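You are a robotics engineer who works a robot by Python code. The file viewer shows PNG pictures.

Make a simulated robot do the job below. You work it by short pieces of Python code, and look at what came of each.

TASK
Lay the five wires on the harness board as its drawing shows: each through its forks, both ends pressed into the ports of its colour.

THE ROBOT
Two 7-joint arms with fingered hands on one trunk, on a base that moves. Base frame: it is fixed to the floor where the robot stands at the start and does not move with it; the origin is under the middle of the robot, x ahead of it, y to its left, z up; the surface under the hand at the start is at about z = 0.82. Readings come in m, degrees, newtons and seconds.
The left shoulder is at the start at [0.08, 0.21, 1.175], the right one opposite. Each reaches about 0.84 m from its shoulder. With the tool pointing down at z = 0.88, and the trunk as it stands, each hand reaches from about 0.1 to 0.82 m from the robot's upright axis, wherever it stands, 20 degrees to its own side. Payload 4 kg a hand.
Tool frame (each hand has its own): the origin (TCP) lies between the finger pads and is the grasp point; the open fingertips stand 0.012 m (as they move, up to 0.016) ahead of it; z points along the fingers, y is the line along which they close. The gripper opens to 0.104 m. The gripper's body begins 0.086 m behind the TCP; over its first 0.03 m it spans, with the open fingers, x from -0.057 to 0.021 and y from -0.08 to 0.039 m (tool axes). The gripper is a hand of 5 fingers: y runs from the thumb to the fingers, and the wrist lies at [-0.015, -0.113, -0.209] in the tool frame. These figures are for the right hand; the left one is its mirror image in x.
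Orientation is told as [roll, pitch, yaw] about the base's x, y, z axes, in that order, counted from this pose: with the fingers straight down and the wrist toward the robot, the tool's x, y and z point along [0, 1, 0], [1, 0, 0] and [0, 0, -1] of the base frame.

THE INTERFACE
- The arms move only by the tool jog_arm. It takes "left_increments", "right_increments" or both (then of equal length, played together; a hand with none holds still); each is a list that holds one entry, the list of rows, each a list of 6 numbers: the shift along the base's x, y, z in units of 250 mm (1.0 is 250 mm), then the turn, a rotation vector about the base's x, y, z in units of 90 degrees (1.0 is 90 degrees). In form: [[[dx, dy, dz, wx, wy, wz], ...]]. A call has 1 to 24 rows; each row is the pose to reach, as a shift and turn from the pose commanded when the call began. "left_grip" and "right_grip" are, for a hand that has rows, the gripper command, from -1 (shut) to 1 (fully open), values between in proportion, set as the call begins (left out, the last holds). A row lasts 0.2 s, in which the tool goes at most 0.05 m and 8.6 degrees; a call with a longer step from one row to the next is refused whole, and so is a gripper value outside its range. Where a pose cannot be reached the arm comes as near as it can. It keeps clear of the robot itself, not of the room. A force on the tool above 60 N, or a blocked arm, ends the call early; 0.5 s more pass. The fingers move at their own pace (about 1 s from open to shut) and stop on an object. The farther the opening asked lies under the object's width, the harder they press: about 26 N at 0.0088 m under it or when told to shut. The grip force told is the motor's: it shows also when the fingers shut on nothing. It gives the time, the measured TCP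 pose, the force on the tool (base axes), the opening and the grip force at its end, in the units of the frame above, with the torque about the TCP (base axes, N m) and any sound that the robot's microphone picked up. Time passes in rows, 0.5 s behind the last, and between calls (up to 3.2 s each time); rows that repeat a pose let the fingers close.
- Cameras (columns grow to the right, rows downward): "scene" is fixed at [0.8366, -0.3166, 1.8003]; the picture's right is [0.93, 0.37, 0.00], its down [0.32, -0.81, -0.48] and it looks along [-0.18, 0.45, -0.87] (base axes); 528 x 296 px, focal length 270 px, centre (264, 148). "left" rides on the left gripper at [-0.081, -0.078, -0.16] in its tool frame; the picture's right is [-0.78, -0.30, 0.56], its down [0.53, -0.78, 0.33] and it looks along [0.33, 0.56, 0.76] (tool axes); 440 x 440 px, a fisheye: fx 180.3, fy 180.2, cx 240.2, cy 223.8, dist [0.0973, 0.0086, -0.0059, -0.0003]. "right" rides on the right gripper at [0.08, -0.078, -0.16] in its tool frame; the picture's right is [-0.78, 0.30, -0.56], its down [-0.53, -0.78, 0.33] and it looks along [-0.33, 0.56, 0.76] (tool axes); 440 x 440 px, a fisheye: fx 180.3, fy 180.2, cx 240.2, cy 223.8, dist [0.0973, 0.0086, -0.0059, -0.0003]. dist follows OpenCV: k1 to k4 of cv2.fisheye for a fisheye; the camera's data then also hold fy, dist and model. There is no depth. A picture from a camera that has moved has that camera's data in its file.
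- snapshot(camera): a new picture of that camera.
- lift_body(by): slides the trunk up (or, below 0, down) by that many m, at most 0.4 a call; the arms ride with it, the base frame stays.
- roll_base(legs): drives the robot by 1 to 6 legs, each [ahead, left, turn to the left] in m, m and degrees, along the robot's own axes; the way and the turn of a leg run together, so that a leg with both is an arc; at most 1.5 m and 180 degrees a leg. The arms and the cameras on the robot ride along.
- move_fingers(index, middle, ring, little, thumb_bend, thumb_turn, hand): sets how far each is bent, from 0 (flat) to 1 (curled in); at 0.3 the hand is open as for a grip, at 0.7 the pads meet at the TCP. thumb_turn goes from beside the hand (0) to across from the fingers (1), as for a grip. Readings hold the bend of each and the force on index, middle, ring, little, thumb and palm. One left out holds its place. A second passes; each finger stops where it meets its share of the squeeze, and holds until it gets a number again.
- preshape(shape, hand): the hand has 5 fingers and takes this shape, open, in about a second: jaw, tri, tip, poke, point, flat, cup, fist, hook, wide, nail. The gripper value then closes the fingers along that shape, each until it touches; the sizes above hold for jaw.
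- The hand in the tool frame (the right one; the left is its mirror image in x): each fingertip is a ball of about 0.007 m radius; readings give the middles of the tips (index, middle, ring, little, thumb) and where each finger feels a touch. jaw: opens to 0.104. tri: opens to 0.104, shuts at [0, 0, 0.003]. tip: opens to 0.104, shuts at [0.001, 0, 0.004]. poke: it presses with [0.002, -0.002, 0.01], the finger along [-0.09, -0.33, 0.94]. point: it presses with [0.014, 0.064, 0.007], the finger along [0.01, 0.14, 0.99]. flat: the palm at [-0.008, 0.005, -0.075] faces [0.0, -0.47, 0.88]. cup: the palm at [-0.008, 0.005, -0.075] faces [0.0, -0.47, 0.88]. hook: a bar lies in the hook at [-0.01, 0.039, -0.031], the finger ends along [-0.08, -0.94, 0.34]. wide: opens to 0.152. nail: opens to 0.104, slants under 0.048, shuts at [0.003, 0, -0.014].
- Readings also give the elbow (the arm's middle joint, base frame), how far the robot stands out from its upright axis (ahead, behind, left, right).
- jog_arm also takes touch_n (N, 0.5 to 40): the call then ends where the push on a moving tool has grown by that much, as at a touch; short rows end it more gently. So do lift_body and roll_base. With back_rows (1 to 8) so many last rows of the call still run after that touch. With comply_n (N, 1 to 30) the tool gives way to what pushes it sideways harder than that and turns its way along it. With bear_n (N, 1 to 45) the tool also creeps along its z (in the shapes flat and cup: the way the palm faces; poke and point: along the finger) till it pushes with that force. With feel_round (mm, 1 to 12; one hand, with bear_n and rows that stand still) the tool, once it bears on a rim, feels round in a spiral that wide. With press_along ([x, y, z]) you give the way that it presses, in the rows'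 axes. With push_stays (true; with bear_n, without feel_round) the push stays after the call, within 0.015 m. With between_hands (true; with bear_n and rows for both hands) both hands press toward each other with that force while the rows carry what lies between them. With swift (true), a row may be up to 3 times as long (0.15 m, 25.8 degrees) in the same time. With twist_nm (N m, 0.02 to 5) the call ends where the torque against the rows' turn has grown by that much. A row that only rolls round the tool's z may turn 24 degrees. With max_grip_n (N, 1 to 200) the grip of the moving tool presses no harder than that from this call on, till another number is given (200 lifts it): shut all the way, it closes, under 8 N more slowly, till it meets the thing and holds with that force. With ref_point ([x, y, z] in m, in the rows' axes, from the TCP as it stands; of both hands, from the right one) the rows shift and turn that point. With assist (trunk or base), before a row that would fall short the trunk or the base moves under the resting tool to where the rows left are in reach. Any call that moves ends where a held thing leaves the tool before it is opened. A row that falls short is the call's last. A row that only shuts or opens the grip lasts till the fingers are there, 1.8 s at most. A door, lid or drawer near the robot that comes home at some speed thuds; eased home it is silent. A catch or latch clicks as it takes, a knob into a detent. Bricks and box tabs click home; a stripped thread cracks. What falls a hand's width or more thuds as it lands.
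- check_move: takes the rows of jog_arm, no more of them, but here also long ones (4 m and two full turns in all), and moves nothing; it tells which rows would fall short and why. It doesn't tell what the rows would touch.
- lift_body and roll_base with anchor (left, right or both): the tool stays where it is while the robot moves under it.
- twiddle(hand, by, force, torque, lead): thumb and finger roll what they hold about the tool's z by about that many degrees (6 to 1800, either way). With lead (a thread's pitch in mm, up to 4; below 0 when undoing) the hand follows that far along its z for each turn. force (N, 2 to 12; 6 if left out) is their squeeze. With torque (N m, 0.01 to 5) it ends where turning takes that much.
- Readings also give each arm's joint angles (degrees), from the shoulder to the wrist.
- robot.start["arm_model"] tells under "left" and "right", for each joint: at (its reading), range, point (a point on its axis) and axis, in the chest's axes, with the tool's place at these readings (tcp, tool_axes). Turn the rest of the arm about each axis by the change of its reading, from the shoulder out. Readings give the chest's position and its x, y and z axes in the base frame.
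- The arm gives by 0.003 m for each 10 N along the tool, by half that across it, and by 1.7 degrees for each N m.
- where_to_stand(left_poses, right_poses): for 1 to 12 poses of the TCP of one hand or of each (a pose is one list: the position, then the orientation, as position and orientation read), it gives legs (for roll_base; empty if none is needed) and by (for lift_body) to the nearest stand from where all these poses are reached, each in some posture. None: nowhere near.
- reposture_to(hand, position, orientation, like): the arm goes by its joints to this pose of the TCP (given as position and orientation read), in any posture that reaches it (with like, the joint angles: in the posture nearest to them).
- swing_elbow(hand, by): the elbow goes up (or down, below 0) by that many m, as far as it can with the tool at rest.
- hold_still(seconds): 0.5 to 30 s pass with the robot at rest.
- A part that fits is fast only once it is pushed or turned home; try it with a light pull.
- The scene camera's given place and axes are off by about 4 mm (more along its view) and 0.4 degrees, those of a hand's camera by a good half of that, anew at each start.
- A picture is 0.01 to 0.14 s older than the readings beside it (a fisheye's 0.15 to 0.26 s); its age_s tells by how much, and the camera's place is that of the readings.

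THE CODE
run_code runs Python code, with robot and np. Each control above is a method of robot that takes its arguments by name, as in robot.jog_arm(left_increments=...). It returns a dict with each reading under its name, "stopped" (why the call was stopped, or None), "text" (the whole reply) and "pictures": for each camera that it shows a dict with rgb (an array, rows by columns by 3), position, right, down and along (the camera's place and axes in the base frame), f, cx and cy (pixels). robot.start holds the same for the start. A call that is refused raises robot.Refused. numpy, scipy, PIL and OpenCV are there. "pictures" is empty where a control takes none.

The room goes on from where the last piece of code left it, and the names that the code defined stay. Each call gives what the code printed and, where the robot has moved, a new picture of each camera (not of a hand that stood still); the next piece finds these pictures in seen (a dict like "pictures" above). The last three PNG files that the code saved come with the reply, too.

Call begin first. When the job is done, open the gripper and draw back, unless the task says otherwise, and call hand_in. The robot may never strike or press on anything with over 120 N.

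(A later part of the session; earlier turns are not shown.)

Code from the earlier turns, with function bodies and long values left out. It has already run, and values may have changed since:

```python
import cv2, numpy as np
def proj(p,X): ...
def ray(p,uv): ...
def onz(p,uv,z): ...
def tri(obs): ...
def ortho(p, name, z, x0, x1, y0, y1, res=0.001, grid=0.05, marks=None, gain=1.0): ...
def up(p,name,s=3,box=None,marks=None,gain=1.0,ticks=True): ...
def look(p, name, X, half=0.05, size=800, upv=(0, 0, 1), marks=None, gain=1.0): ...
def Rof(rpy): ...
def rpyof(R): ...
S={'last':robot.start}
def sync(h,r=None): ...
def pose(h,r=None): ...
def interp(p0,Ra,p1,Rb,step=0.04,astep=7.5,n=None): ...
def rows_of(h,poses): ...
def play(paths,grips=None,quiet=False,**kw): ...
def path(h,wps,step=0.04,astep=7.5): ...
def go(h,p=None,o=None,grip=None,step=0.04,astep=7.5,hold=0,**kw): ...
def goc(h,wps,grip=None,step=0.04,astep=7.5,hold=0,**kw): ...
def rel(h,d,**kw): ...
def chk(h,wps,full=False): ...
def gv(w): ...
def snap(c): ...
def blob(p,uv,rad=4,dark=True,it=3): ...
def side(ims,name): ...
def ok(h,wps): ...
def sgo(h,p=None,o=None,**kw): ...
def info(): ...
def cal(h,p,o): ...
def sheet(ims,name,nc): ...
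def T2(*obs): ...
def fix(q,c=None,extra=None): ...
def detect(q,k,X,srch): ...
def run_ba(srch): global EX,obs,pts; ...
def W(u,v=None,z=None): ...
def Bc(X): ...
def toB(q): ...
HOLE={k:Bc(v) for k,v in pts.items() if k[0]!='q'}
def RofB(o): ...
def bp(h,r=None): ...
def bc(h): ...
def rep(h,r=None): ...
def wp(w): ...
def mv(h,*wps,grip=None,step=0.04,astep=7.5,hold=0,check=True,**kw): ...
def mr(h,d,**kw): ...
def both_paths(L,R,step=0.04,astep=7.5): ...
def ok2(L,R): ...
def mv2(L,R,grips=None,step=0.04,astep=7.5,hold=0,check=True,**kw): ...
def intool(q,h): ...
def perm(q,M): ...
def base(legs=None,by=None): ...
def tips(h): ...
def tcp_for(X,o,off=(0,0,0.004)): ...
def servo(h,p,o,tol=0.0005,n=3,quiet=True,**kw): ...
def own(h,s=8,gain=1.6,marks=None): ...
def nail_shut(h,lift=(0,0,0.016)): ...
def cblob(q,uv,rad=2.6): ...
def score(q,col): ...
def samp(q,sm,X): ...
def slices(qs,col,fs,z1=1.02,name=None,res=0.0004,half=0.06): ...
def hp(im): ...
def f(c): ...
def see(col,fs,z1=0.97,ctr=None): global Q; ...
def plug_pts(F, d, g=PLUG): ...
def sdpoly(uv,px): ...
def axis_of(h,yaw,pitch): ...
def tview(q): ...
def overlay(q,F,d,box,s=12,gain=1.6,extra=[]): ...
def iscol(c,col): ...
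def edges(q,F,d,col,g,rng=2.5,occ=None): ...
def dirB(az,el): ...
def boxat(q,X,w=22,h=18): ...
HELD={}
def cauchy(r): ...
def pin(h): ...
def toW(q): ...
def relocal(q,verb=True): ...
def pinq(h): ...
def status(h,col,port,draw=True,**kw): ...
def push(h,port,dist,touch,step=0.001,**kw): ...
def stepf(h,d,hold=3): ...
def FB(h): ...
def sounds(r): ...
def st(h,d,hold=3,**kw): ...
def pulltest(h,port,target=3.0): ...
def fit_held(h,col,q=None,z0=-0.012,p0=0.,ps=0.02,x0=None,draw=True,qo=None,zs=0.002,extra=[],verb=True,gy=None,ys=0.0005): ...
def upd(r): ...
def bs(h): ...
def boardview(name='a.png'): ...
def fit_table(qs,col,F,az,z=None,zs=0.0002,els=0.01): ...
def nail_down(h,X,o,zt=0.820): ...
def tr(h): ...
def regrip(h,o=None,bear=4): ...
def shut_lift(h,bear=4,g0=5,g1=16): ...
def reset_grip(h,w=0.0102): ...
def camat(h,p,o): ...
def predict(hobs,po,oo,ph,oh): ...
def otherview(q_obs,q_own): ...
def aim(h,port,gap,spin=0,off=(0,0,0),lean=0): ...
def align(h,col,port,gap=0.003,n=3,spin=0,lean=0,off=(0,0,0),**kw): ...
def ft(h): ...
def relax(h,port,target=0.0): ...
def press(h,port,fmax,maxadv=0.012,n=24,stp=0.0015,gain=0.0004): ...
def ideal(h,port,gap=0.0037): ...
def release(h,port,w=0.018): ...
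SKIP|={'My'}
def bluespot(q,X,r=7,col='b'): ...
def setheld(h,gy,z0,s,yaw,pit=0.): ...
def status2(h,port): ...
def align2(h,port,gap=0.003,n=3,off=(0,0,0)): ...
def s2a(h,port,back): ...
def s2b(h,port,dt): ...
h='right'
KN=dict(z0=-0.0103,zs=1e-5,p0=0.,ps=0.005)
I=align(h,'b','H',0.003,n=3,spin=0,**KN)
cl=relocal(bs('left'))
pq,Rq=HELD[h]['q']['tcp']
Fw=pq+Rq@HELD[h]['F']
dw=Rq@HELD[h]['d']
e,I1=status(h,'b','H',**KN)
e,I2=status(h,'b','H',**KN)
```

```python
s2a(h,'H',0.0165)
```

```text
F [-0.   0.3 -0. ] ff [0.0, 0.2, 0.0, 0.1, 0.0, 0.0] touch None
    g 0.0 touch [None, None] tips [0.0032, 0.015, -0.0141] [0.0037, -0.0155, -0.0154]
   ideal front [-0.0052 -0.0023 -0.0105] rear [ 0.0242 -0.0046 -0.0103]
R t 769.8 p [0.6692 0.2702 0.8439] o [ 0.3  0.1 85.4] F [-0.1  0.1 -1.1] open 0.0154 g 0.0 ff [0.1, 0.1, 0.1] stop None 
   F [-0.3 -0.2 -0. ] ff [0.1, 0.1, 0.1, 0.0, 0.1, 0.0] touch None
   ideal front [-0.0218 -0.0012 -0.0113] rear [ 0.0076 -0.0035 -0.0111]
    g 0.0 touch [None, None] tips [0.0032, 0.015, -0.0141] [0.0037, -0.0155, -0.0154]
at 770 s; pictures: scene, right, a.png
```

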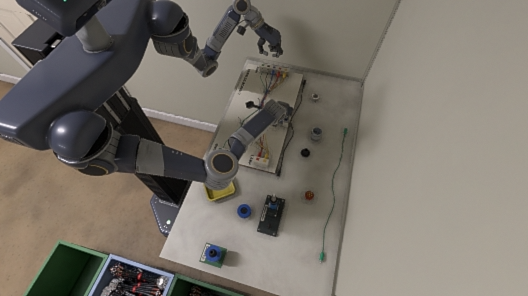

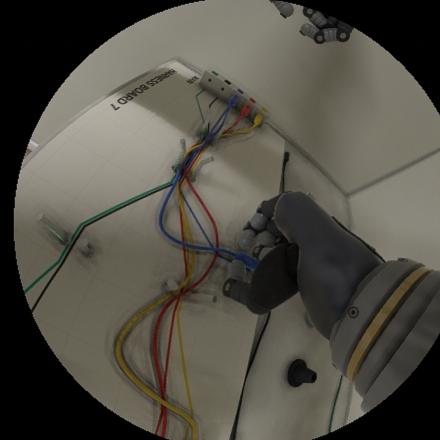

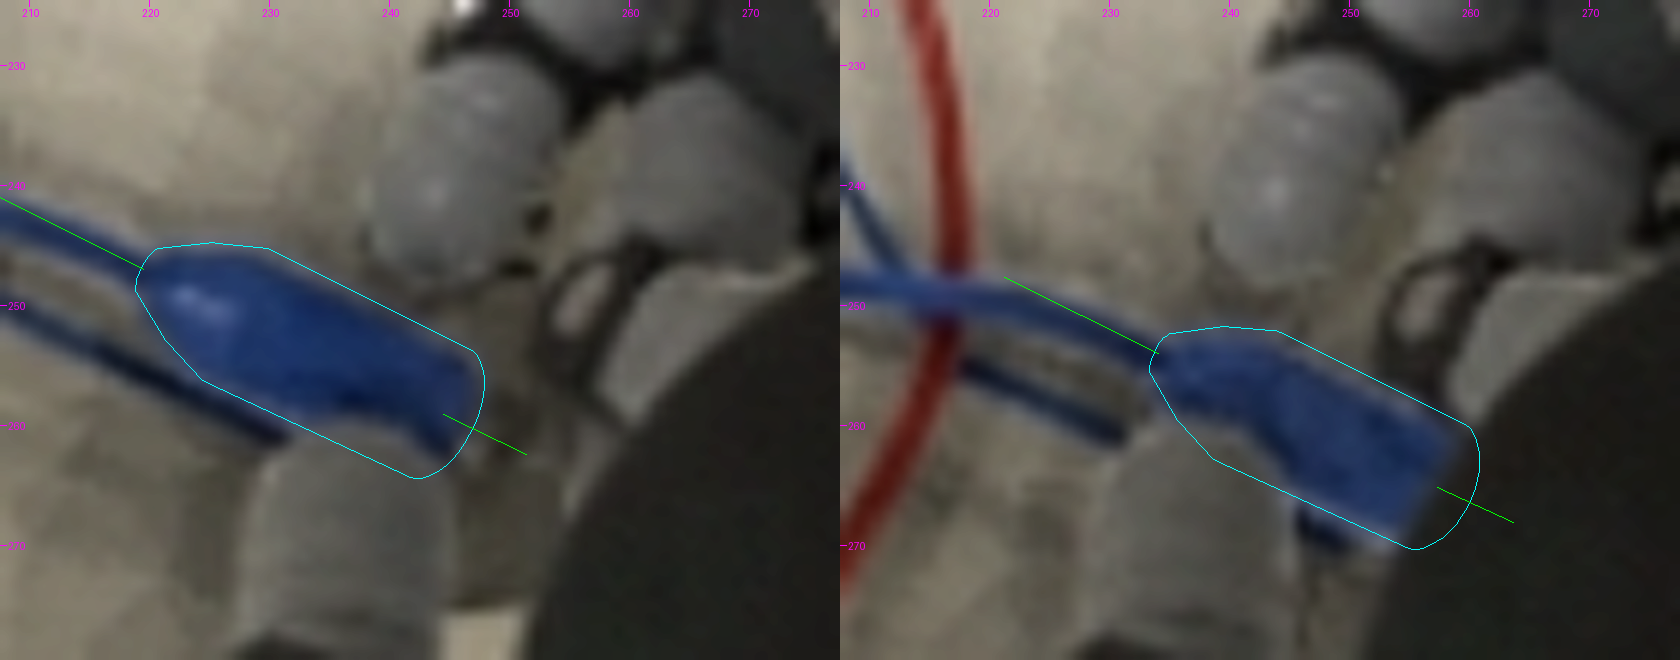

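```python
def s2c(h,port,dt,fmax=15):
    R=bc(h)[1]
    r=mr(h,R@np.array(dt),step=0.003,hold=2,check=False,quiet=True); ft(h)
    for g in (6,12):
        mv(h,None,grip=-1,hold=5,max_grip_n=g,quiet=True); tr(h); ft(h)
    I1=ideal(h,port,0.004)
    t=S['last'][h+'_fingertips']; sep=t[0][1]-t[4][1]; print('sep',sep)
    if not 0.0135<sep<0.0225: I1.save('a.png'); return 'grip?'
    x=press(h,port,4,0.004)
    if x=='force':
        mv(h,None,grip=-1,hold=5,max_grip_n=20,quiet=True); tr(h); ft(h)
        x=press(h,port,fmax,0.007); ft(h); tr(h)
    side([I1,ideal(h,port,0.0)],'a.png'); return x
print(s2c(h,'H',[0,-0.0017,0.003]))
```

```text
F [-0.1 -0.1 -0. ] ff [0.0, 0.0, 0.0, 0.0, 0.0, 0.0] touch None
    g 5.2 touch [[0.0007, 0.0049, -0.0117], [-0.0007, -0.0064, -0.0131]] tips [0.0037, 0.0095, -0.0142] [0.003, -0.0119, -0.0163]
   F [-0.5 -0.1  0.4] ff [3.0, 0.0, 0.0, 0.1, 3.3, 0.0] touch [[0.0007, 0.0049, -0.0117], None, None, None, [-0.0007, -0.0064, -0.0131]]
    g 5.0 touch [[-0.0004, 0.0043, -0.0096], [0.0005, -0.0061, -0.0118]] tips [0.0043, 0.0089, -0.013] [0.0026, -0.0116, -0.0149]
   F [-1.1 -0.1  0. ] ff [5.4, 0.1, 0.1, 0.0, 4.7, 0.0] touch [[-0.0004, 0.0043, -0.0096], None, None, None, [0.0005, -0.0061, -0.0118]]
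   ideal front [-0.0226  0.0021 -0.0131] rear [ 0.0068 -0.0003 -0.0129]
sep 0.020499999999999997
   p [0.669  0.2676 0.8408] F [-2.5 -0.2 -0.2] open 0.0046 [] 
   p [0.6691 0.2679 0.8406] F [-5.1  0.8  0.4] open 0.0039 [] 
    g 19.9 touch [[0.0005, 0.0041, -0.01], [0.0018, -0.0059, -0.0119]] tips [0.005, 0.0076, -0.0134] [0.0036, -0.01, -0.0162]
   F [-5.2  0.4  0.3] ff [17.2, 0.0, 0.1, 0.0, 19.2, 0.1] touch [[0.0005, 0.0041, -0.01], None, None, None, [0.0018, -0.0059, -0.0119]]
   p [0.6702 0.2674 0.8414] F [-6.9 -0.1 -0.1] open 0.0036 [] 
   p [0.6693 0.2686 0.8395] F [-8.2 -0.  -0. ] open 0.0034 [] 
   p [0.6696 0.2686 0.8395] F [-9.8 -0.1 -0.1] open 0.0029 [] 
   p [0.6698 0.2686 0.8395] F [-12.   -0.    0.5] open 0.0029 [] 
   p [0.6711 0.268  0.8399] F [-13.5   0.2  -0.3] open 0.0029 [] 
   p [0.6711 0.2684 0.8399] F [-15.7   0.6  -0. ] open 0.0028 [] 
   F [-15.7   0.6  -0. ] ff [19.4, 0.1, 0.1, 0.1, 22.4, 0.0] touch [[0.0021, 0.0044, -0.0099], None, None, None, [0.0025, -0.0055, -0.0114]]
    g 19.9 touch [[0.0021, 0.0044, -0.0099], [0.0025, -0.0055, -0.0114]] tips [0.005, 0.0076, -0.0134] [0.0051, -0.0104, -0.015]
   ideal front [-0.023  -0.0005 -0.0149] rear [ 0.0065 -0.0026 -0.0147]
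force
at 783 s; pictures: scene, right, a.png
```

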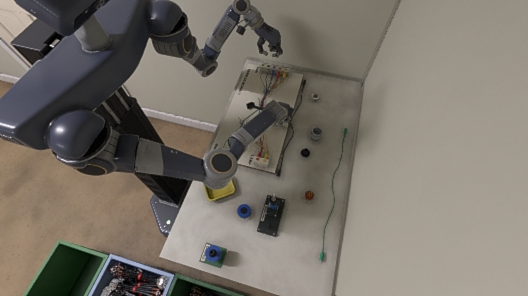

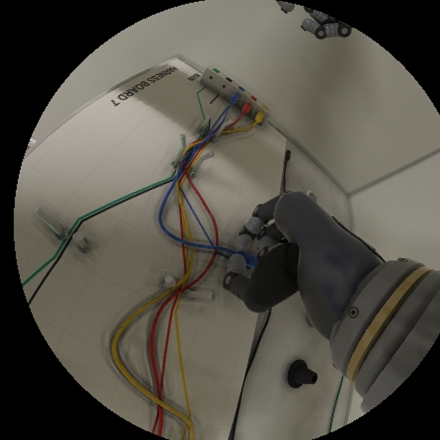

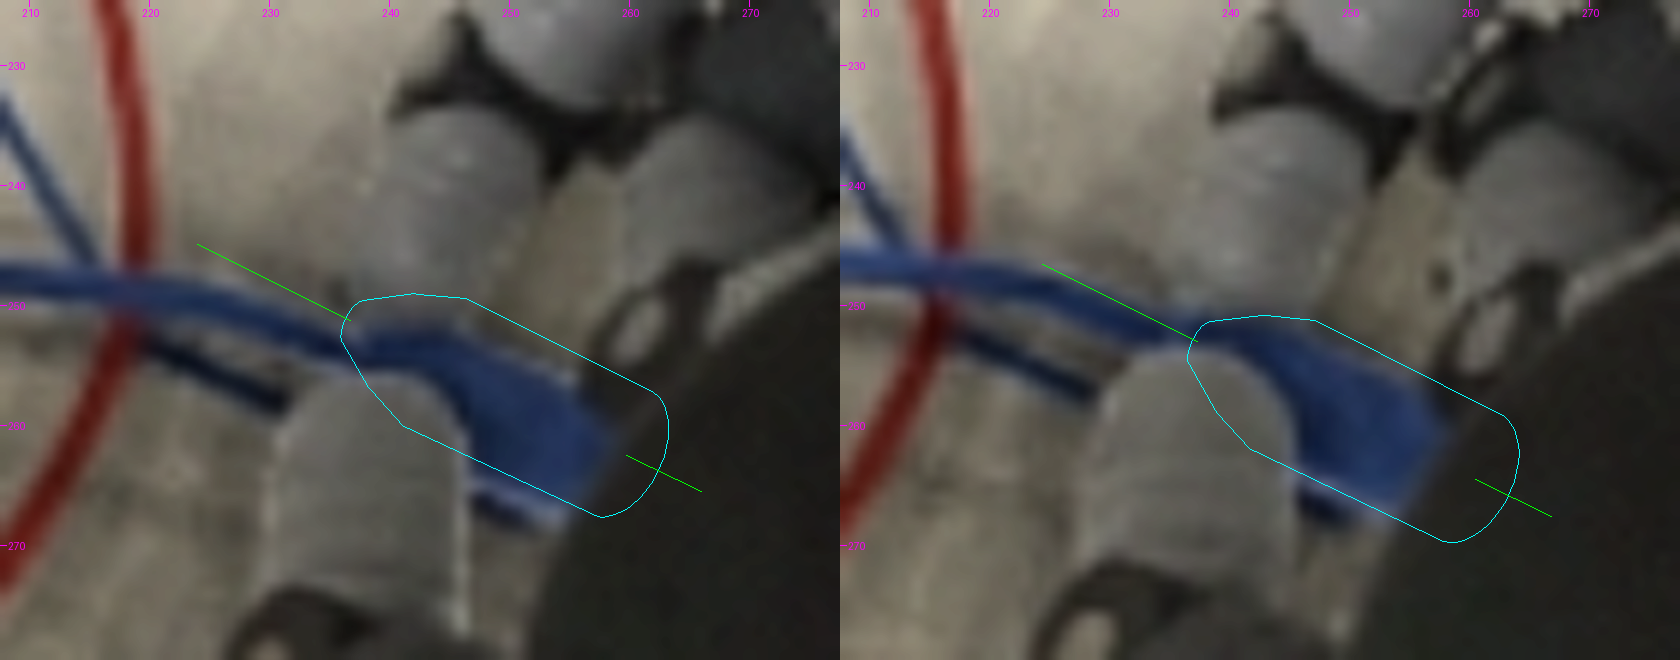

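```python
relax(h,'H',-3)
def lview():
    cl=relocal(bs('left'),verb=False); Fw=HOLE['H']-np.array([0.004,0,0]); dw=np.array([1.,0,0])
    return overlay(cl,Fw,dw,boxat(cl,Fw-dw*0.012,16,16),s=20,extra=[HOLE['H']])
side([ideal(h,'H',0.004),lview()],'a.png'); tr(h)
```

```text
p [0.671  0.2681 0.8402] F [-9.9  0.5 -0. ] open 0.0028 [] 
   p [0.6697 0.2671 0.8394] F [-6.7  0.9  0.1] open 0.0028 [] 
   p [0.6697 0.2679 0.8409] F [-4.6  0.9 -0.2] open 0.0027 [] 
   p [0.6696 0.2677 0.8409] F [-4.1  1.1  0.2] open 0.0027 [] 
   p [0.6696 0.2677 0.8409] F [-4.4  0.8 -0.1] open 0.0027 [] 
   p [0.6699 0.2664 0.8412] F [-3.6  0.2  0.4] open 0.0026 [] 
   ideal front [-0.0215  0.0021 -0.014 ] rear [ 0.0079 -0.0003 -0.0139]
    g 20.0 touch [[0.0005, 0.0039, -0.0092], [0.0003, -0.0049, -0.0117]] tips [0.0046, 0.0078, -0.0139] [0.0033, -0.0094, -0.0155]
at 789 s; pictures: scene, a.png
```

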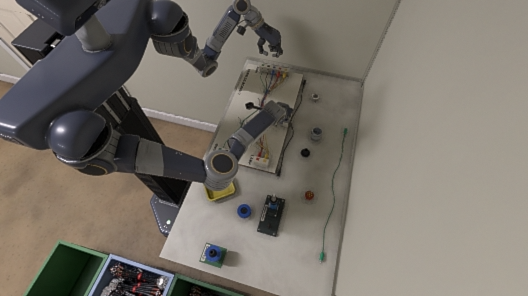

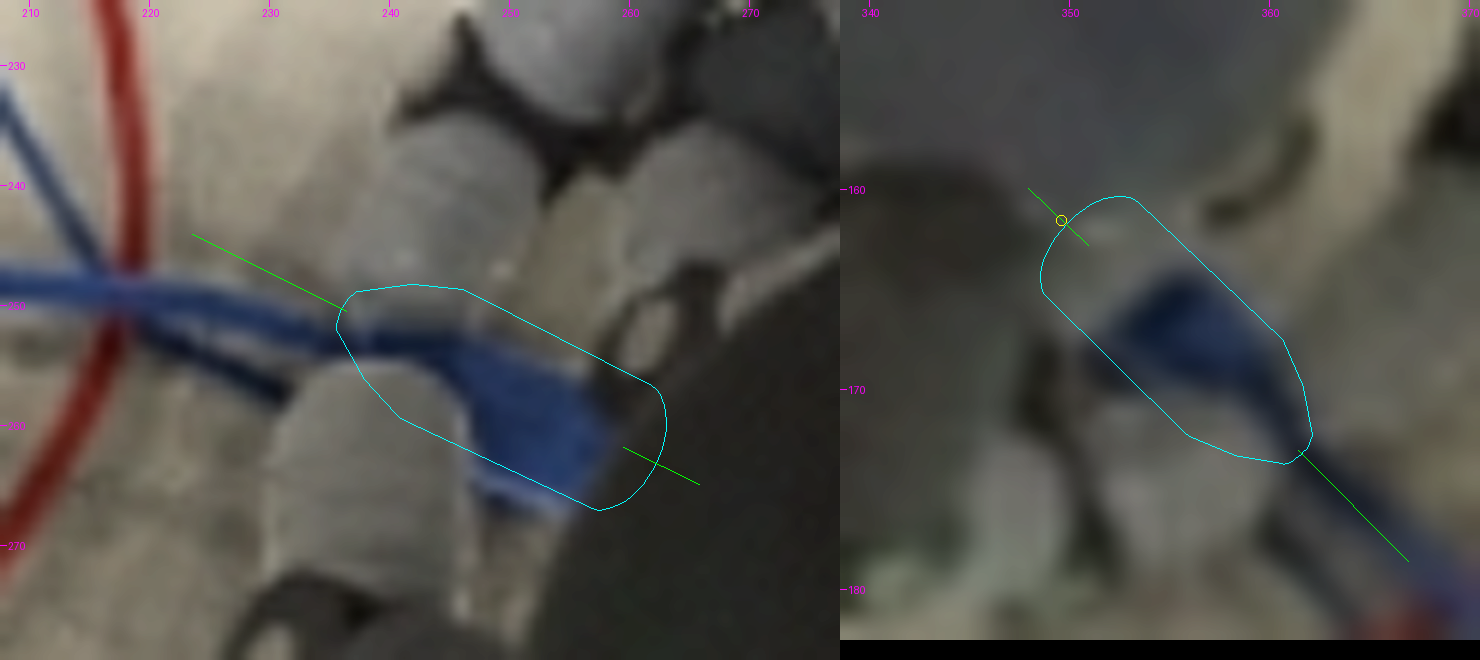

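```python
st(h,[0,0.0004,0.0018]); st(h,[0,0.0004,0.0018]); tr(h)
I1=ideal(h,'H',0.004)
print(press(h,'H',16,0.007,gain=0.0002)); tr(h)
side([I1,ideal(h,'H',0.0)],'a.png')
```

```text
p [0.6678 0.2667 0.8429] F [-4.8 -0.4 -0.9] open 0.002 [] 
   p [0.6694 0.2672 0.8433] F [-5.  -1.  -1.7] open 0.0019 [] 
    g 19.7 touch [[0.0015, 0.0031, -0.0104], [0.0001, -0.0052, -0.0098]] tips [0.0036, 0.0066, -0.0131] [0.0027, -0.0098, -0.0161]
   ideal front [-0.0227  0.0006 -0.0119] rear [ 0.0067 -0.0017 -0.0117]
   p [0.6694 0.2671 0.8434] F [-6.8 -0.5 -1.9] open 0.0019 [] 
   p [0.6668 0.2676 0.8436] F [-8.3 -0.9 -1.2] open 0.0019 [] 
   p [0.6669 0.2675 0.8436] F [-10.5  -0.4  -1.6] open 0.0019 [] 
   p [0.6728 0.267  0.8425] F [-9.  -0.2 -1.3] open 0.0019 ['heard: snap'] 
snap
    g 20.2 touch [[0.0018, 0.0031, -0.0105], [0.0, -0.0051, -0.0118]] tips [0.0036, 0.0066, -0.0131] [0.0027, -0.0098, -0.0161]
   ideal front [-0.0229  0.0008 -0.012 ] rear [ 0.0065 -0.0015 -0.0119]
at 794 s; pictures: scene, a.png
```

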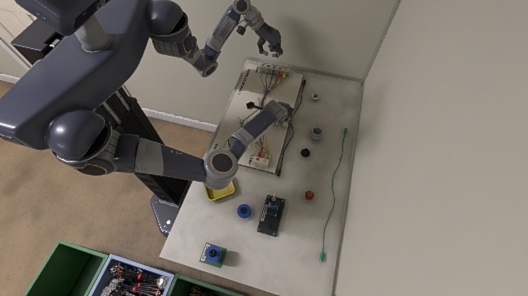

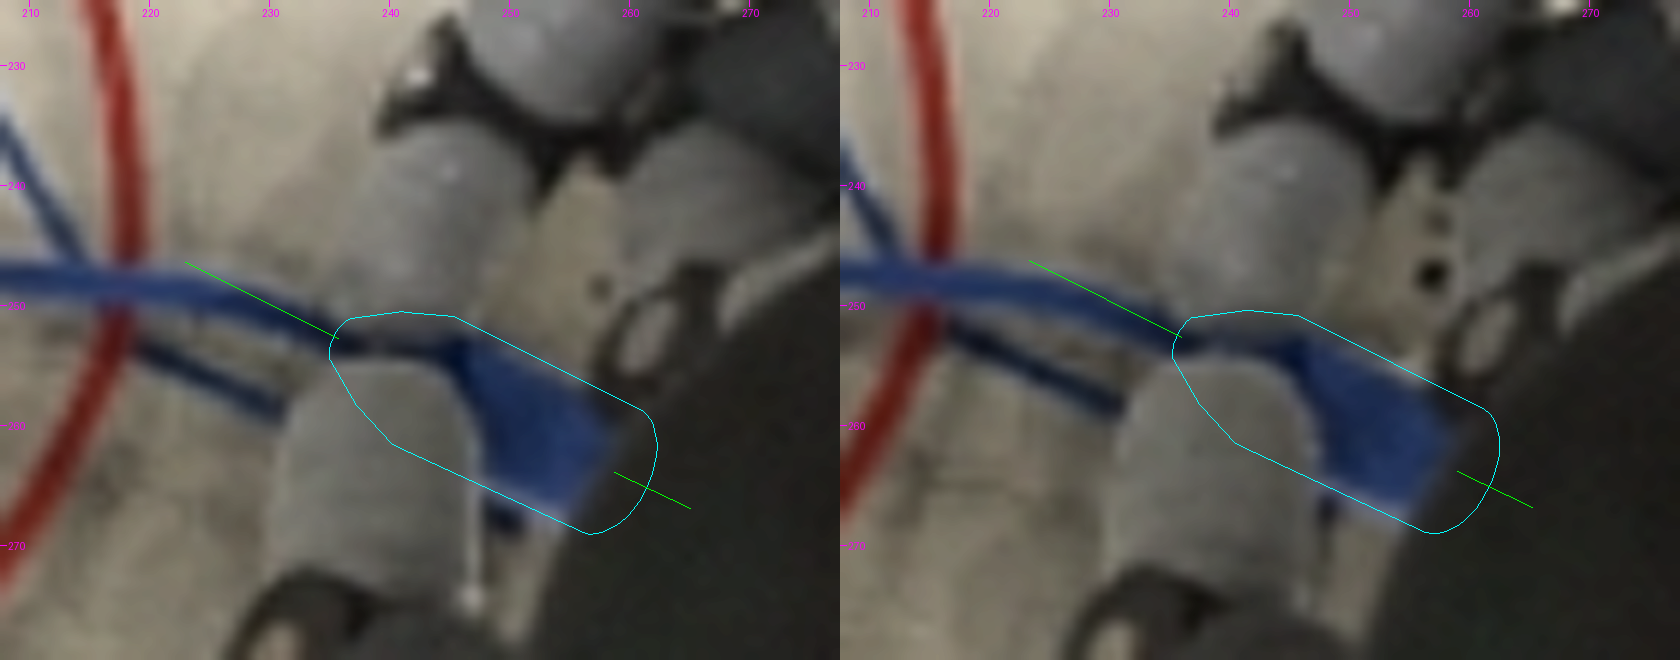

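```python
st(h,[0.0015,0,0])
relax(h,'H',0)
mv(h,None,grip=gv(0.0145),hold=5,quiet=True)
mr(h,[0.007,0,-0.002],step=0.003,hold=1,touch_n=3,check=False,quiet=True)
mv(h,None,grip=-1,hold=6,max_grip_n=10,quiet=True); tr(h)
print('pull',pulltest(h,'H',3.5))
relax(h,'H',0)
release(h,'H',0.016)
SKIP.add('H')
mv(h,([0.66,0.235,0.96],[0,0,70]),step=0.015)
see('b',[1,2],0.93,ctr=[[0.61,0.34,0.86],[0.63,0.29,0.86]])
```

```text
p [0.6729 0.2672 0.8433] F [-9.  -0.1 -1.1] open 0.0019 [] 
   p [0.6728 0.267  0.8432] F [-4.7  0.6 -1. ] open 0.0018 [] 
   p [0.671  0.266  0.8425] F [-1.8  0.5 -0.7] open 0.0018 [] 
   p [0.6711 0.267  0.8434] F [-0.5 -0.3 -1.5] open 0.0011 [] 
    g 4.7 touch [[0.003, 0.0061, -0.0134], [0.0029, -0.0068, -0.0142]] tips [0.0027, 0.0116, -0.0141] [0.0017, -0.0129, -0.0161]
   p [0.6761 0.2661 0.8414] F [2.4 0.1 0.3] open 0.0077 [] 
   p [0.676  0.2661 0.8416] F [3.8 0.6 0.3] open 0.007 [] 
   p [0.6782 0.2672 0.8406] F [1.1 0.1 0.3] open 0.0079 [] 
pull 3.791697239841279
   p [0.6786 0.2673 0.8407] F [-0.1  0.5  0.1] open 0.008 [] 
   F [-0.2  0.1  0.4] ff [0.0, 0.9, 0.0, 0.0, 0.0, 0.0] touch [None, [-0.0152, 0.0186, -0.0263], None, None, None]
R t 811.4 p [0.6777 0.2668 0.8859] o [ 0.2  0.1 85.2] F [ 0.5  0.9 -0.1] open 0.0166 g 0.1 ff [0.0, 0.0, 0.0] stop None 
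R t 813.1 p [0.6603 0.2355 0.9617] o [-0.2 -0.3 69.9] F [-0.5  0.3  0. ] open 0.0166 g 0.0 ff [0.1, 0.1, 0.0] stop None
at 813 s; pictures: scene, right, a.png, b.png
```

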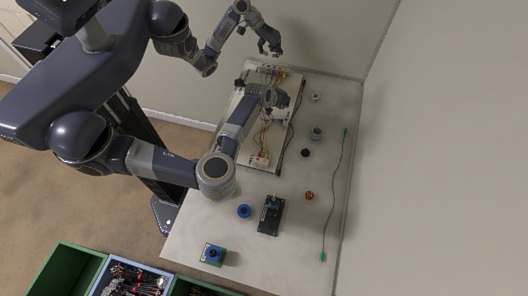

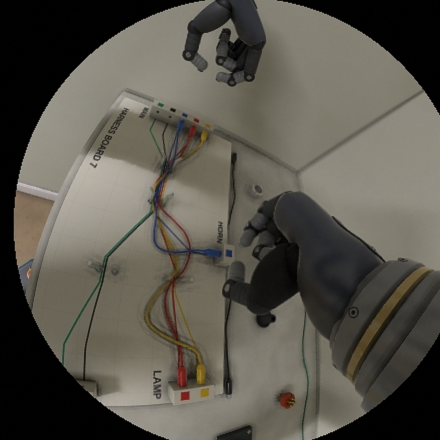

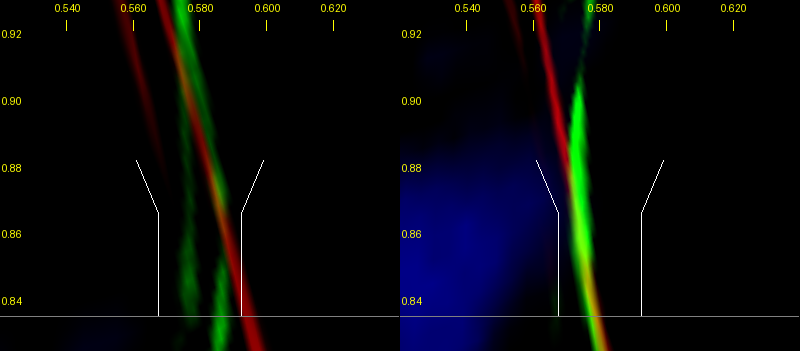

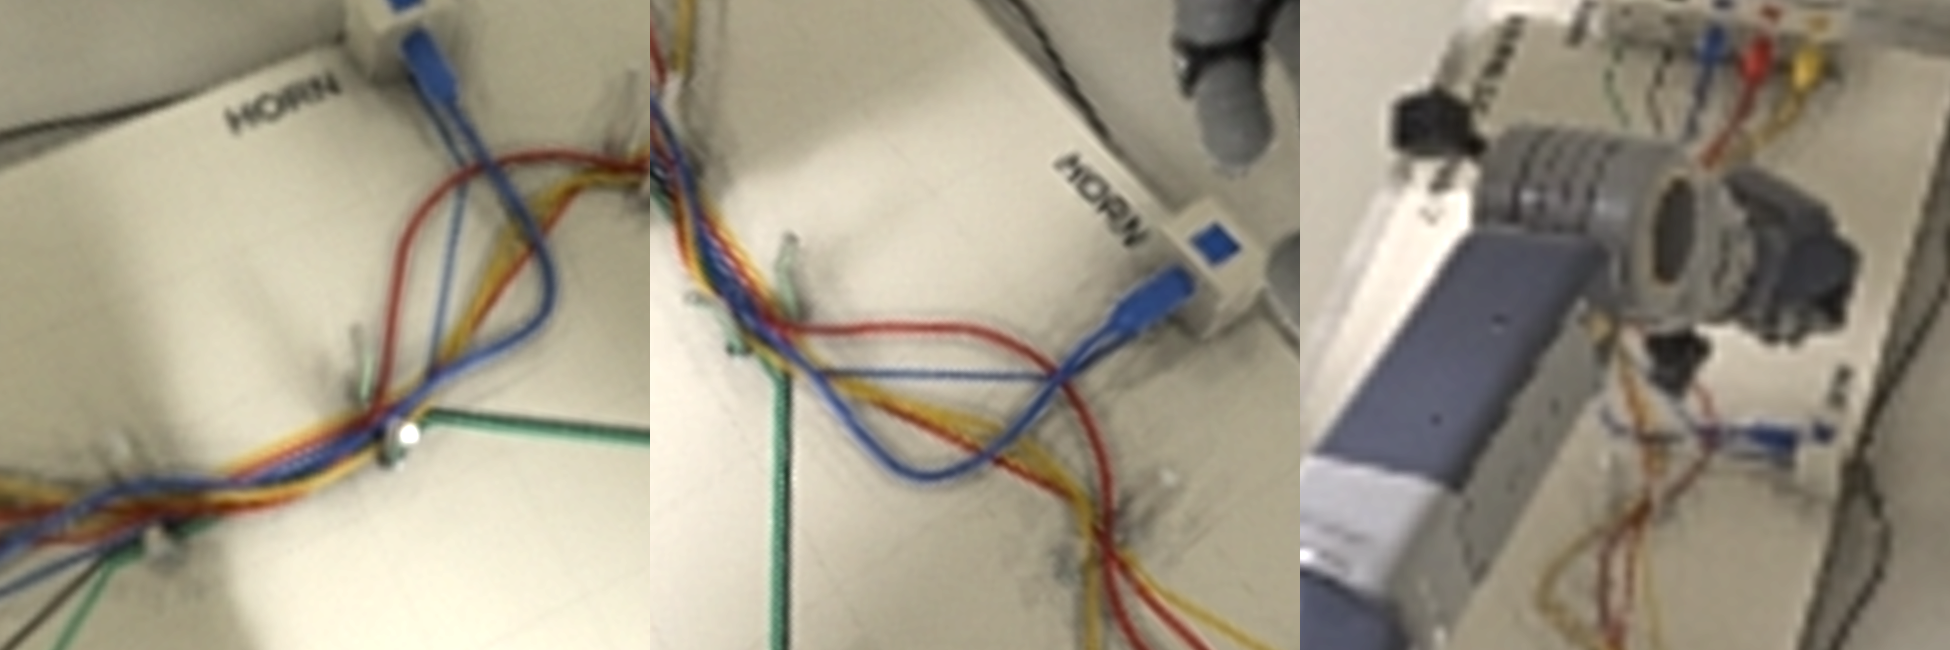

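```python
mv(h,([0.66,0.20,1.0],[0,0,50]),([0.70,0.08,0.99],[0,0,10]))
r=upd(robot.preshape(shape='poke',hand='right')); print(r['right_fingertips'])
mv(h,([0.735,0.045,0.92],[0,0,10]),hold=2); info()
a=bs('right'); c=bs('left'); b=bs('scene')
sheet([look(a,None,[0.735,0.04,0.85],0.09,600,gain=1.5)['I'],look(b,None,[0.72,0.04,0.92],0.10,600,gain=1.3)['I'],look(c,None,[0.72,0.04,0.92],0.10,600,gain=1.5)['I']],'a.png',3)
ortho(a,'b.png',0.826,0.66,0.90,-0.10,0.22,0.0004,0.02,gain=1.5)
```

```text
R t 815.4 p [0.7005 0.0796 0.9899] o [-0.3 -0.3  9.8] F [ 0.4  0.8 -0.2] open 0.0166 g 0.0 ff [0.0, 0.0, 0.0] stop None 
[[0.0012, 0.0032, 0.004], [-0.0103, -0.0041, -0.045], [-0.0246, -0.0069, -0.0542], [-0.0385, -0.0076, -0.056], [0.0105, -0.0002, -0.0393]]
R t 818.3 p [0.7354 0.0441 0.92  ] o [-0.4 -0.2  9.8] F [ 0.9  0.2 -0.1] open 0.0 g 0.1 ff [0.0, 0.1, 0.1] stop None 
   left_elbow [0.2689, 0.4115, 0.9715]
   right_elbow [0.6334, -0.2189, 1.2186]
   left_joint angles [91.4, 36.8, -35.7, 112.6, 53.8, -106.5, -23.3]
   right_joint angles [10.4, 88.7, -107.8, 93.9, 47.9, -66.6, 88.2]
   stands out [0.538, 0.27, 0.525, 0.345]
   robot x, y, heading [0.2407, 0.0281, 4.7]
   chest position [0.2419, 0.0338, 1.221]
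   trunk travel left (down, up) [-0.597, 0.243]
at 818 s; pictures: scene, right, a.png, b.png
```

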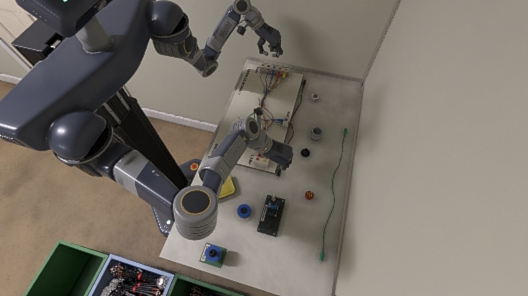

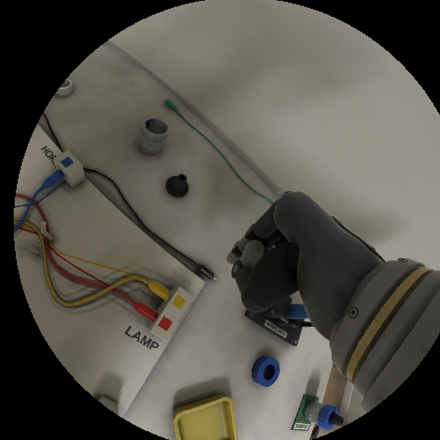

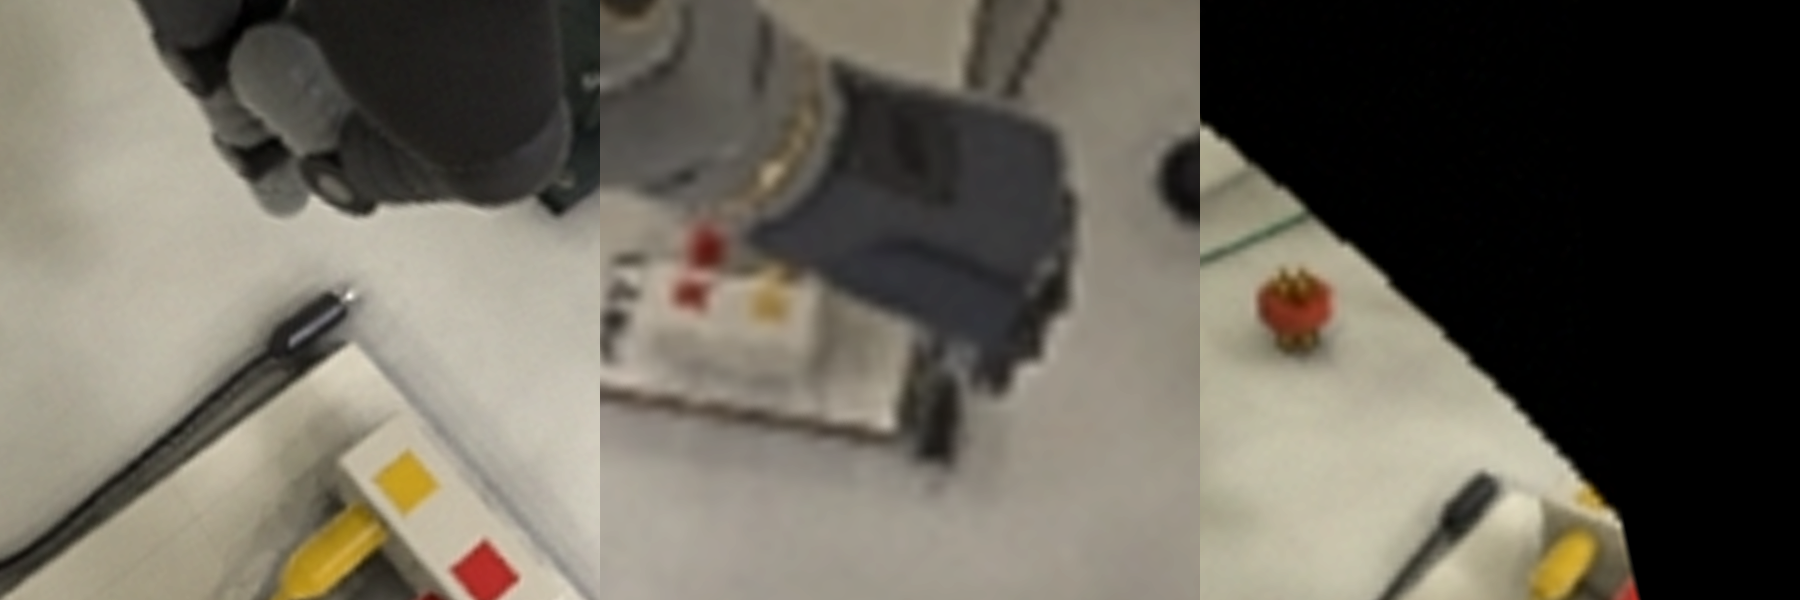

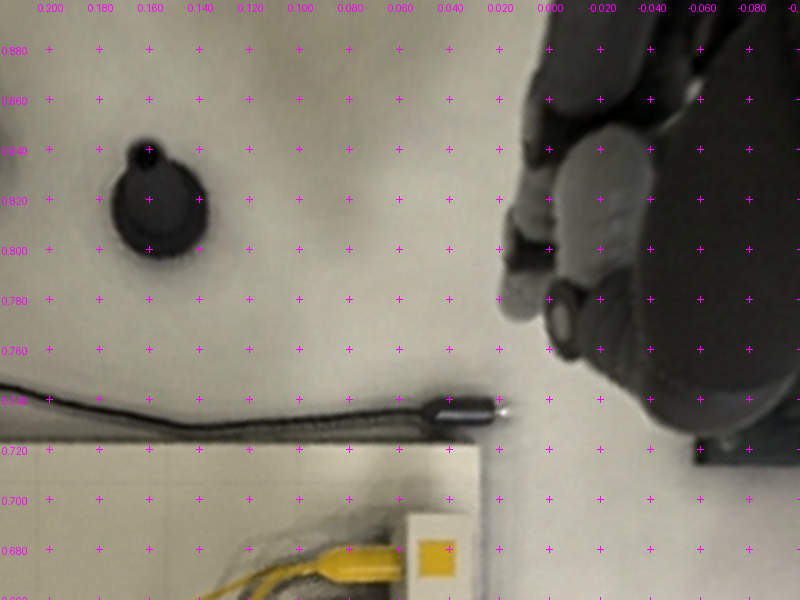

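```python
F,d,E=fit_table([a],'k',[0.735,0.022],-90)
PO=np.array(S['last']['right_fingertips'][0]); o=[0,10,10]; print(Rof(o)[:,2],Rof(o)[:,1])
def fg(X): return (tcp_for(X,o,PO),o)
mv(h,fg([0.716,0.018,0.88]),step=0.015,hold=1)
r=mv(h,fg([0.716,0.018,0.8285]),step=0.005,hold=2,touch_n=2.5); ft(h); print(tips(h)[0])
a=bs('right'); b=bs('scene')
side([look(a,None,[0.725,0.03,0.83],0.05,600,gain=1.5)['I'],look(b,None,[0.72,0.03,0.85],0.06,600,gain=1.3)['I']],'a.png')
```

```text
n [51] inl 49 F [0.7353 0.0238 0.8258] az,el [-90.7  -0. ]
[-0.171  -0.0302 -0.9848] [ 0.9698  0.171  -0.1736]
R t 819.7 p [0.7175 0.016  0.8814] o [-0.4  9.7  9.8] F [ 0.9  0.7 -0.5] open 0.0 g 0.0 ff [0.0, 0.0, 0.0] stop None 
R t 822.5 p [0.7169 0.0154 0.8308] o [-0.4  9.7  9.8] F [-0.2 -0.5 -0.5] open 0.0 g 0.1 ff [0.0, 0.0, 0.0] stop None 
   F [-0.   0.2 -0.2] ff [0.0, 0.0, 0.0, 0.0, 0.0, 0.0] touch None
[0.7158 0.018  0.8282]
at 823 s; pictures: scene, right, a.png
```

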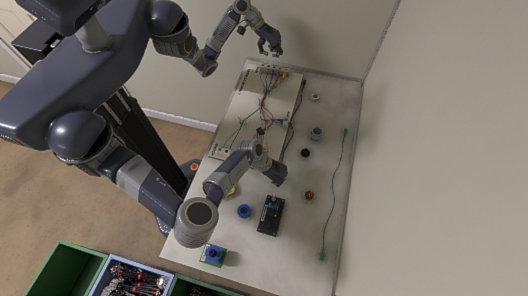

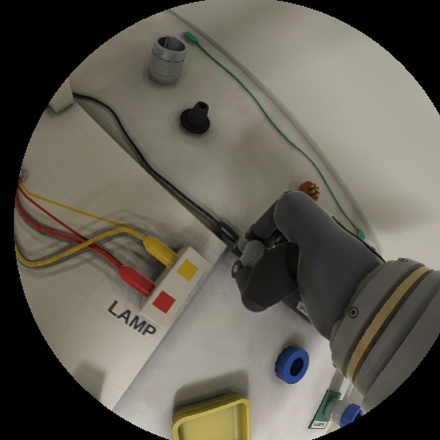

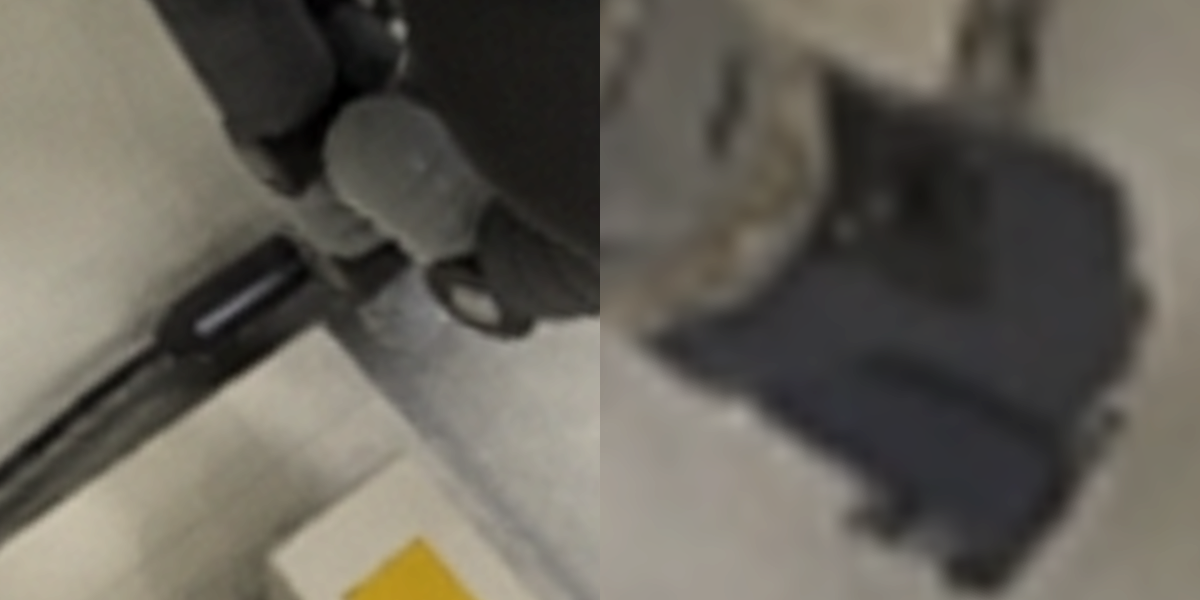

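```python
r=mv(h,fg([0.732,0.019,0.8285]),step=0.004,touch_n=3); ft(h)
o=[0,2,10]
r=mv(h,fg([0.731,0.030,0.8285]),fg([0.731,0.042,0.8285]),step=0.004,hold=2,touch_n=3); ft(h); print(tips(h)[0])
a=bs('right'); b=bs('scene')
side([look(a,None,[0.735,0.04,0.83],0.05,600,gain=1.5)['I'],ortho(a,'I',0.826,0.68,0.82,-0.02,0.16,0.00025,0.02,gain=1.6)],'a.png')
```

```text
R t 824.2 p [0.7319 0.0159 0.8322] o [-0.4  9.7  9.9] F [-0.  -0.2  0.4] open 0.0 g 0.0 ff [0.1, 0.1, 0.0] stop None 
   F [-0.  -0.2  0.4] ff [0.1, 0.1, 0.0, 0.0, 0.0, 0.1] touch None
R t 825.9 p [0.7298 0.0382 0.8318] o [-0.3  1.9  9.8] F [-0.4  0.4  0.5] open 0.0 g 0.1 ff [0.2, 0.1, 0.1] stop None 
   F [-0.1 -0.2 -0.4] ff [0.2, 0.1, 0.0, 0.0, 0.1, 0.1] touch None
[0.7279 0.0396 0.829 ]
at 826 s; pictures: scene, right, a.png
```

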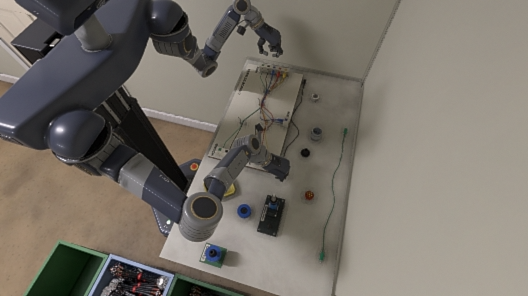

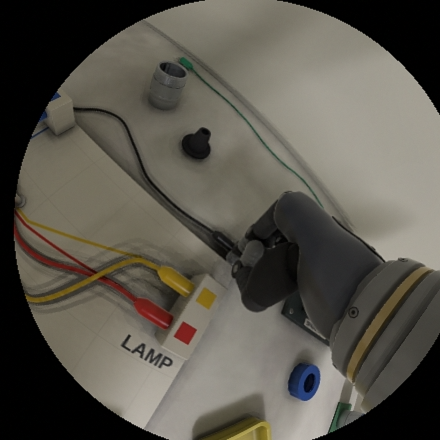

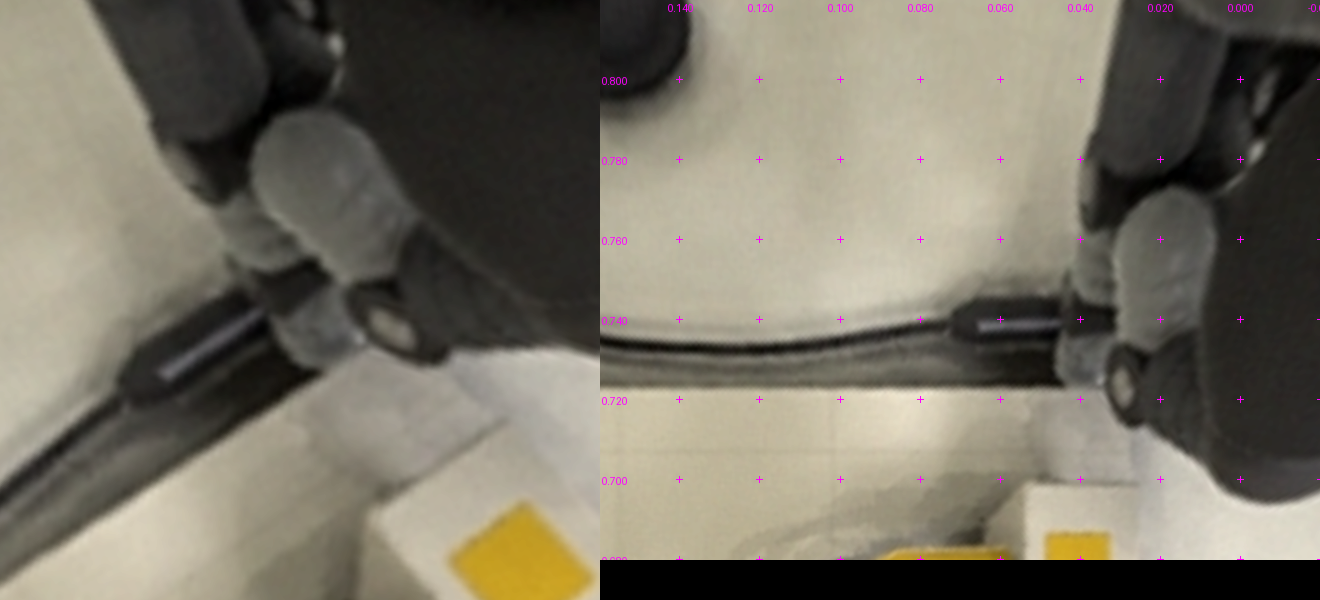

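```python
mr(h,[0,-0.003,0.02],step=0.008,quiet=True)
a=bs('right'); F,d,E=fit_table([a],'k',[0.740,0.043],-90)
o=[0,0,10]; X=F-d*0.0155
mv(h,fg([0.7295,X[1],0.848]),step=0.008,hold=1,touch_n=3); print(tips(h)[0])
r=mv(h,fg([0.7295,X[1],0.8283]),step=0.003,hold=2,touch_n=2.5); ft(h); print(tips(h)[0])
if not r['stopped']:
    r=mv(h,fg([0.745,X[1],0.8283]),step=0.004,hold=2,touch_n=3); ft(h)
a=bs('right')
side([look(a,None,[0.745,0.05,0.83],0.05,600,gain=1.5)['I'],ortho(a,'I',0.826,0.68,0.82,-0.02,0.16,0.00025,0.02,gain=1.6)],'a.png')
```

```text
n [64] inl 52 F [0.7412 0.0444 0.8258] az,el [-88.2  -0. ]
R t 828.1 p [0.7286 0.057  0.8511] o [-0.3  0.1  9.6] F [-0.2 -0.1 -0.2] open 0.0 g 0.1 ff [0.0, 0.0, 0.0] stop None 
[0.7268 0.0584 0.8483]
R t 830.1 p [0.7295 0.0558 0.8318] o [-0.3  0.1  9.6] F [-0.7 -0.1  0.7] open 0.0 g 0.1 ff [0.1, 0.1, 0.0] stop None 
   F [-0.1  0.5 -0.1] ff [0.1, 0.1, 0.0, 0.1, 0.0, 0.0] touch None
[0.7277 0.0572 0.829 ]
R t 831.7 p [0.7447 0.0578 0.8321] o [-0.3  0.2  9.6] F [-0.1 -0.7  0. ] open 0.0 g 0.0 ff [0.1, 0.0, 0.1] stop None 
   F [0.6 0.2 0. ] ff [0.1, 0.0, 0.0, 0.0, 0.1, 0.0] touch None
at 832 s; pictures: scene, right, a.png
```

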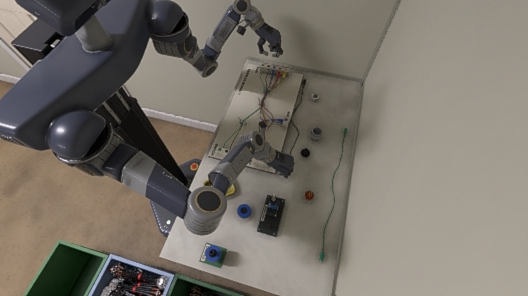

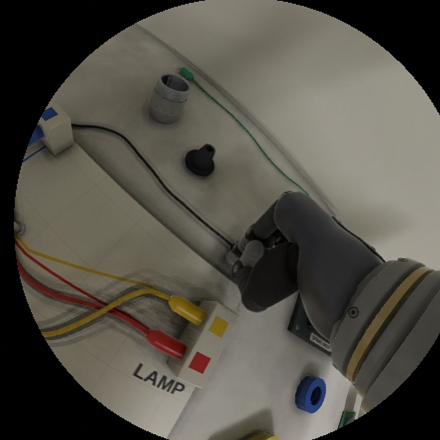

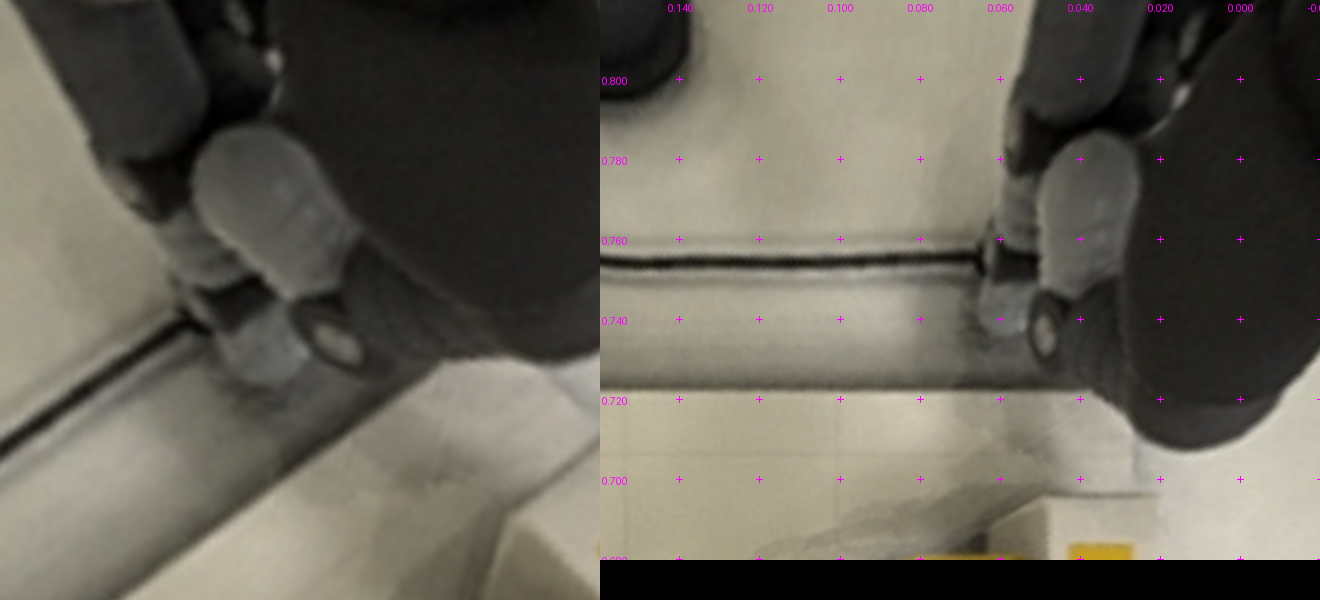

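```python
r=mv(h,fg([0.769,X[1]-0.008,0.8283]),step=0.004,hold=1,touch_n=3); ft(h)
mr(h,[-0.005,0,0.0],step=0.005,quiet=True); mr(h,[-0.005,0,0.07],step=0.02)
a=bs('right')
ortho(a,'a.png',0.826,0.68,0.90,-0.06,0.30,0.0004,0.02,gain=1.6)
```

```text
R t 833.8 p [0.7695 0.0489 0.8321] o [-0.3  0.2  9.6] F [ 0.3  0.6 -0.7] open 0.0 g 0.1 ff [0.2, 0.0, 0.1] stop None 
   F [ 0.3  0.6 -0.7] ff [0.2, 0.0, 0.1, 0.1, 0.1, 0.0] touch None
R t 835.5 p [0.7598 0.0478 0.9026] o [-0.3  0.1  9.6] F [ 0.   0.3 -0.4] open 0.0 g 0.1 ff [0.0, 0.0, 0.0] stop None
at 836 s; pictures: scene, right, a.png
```

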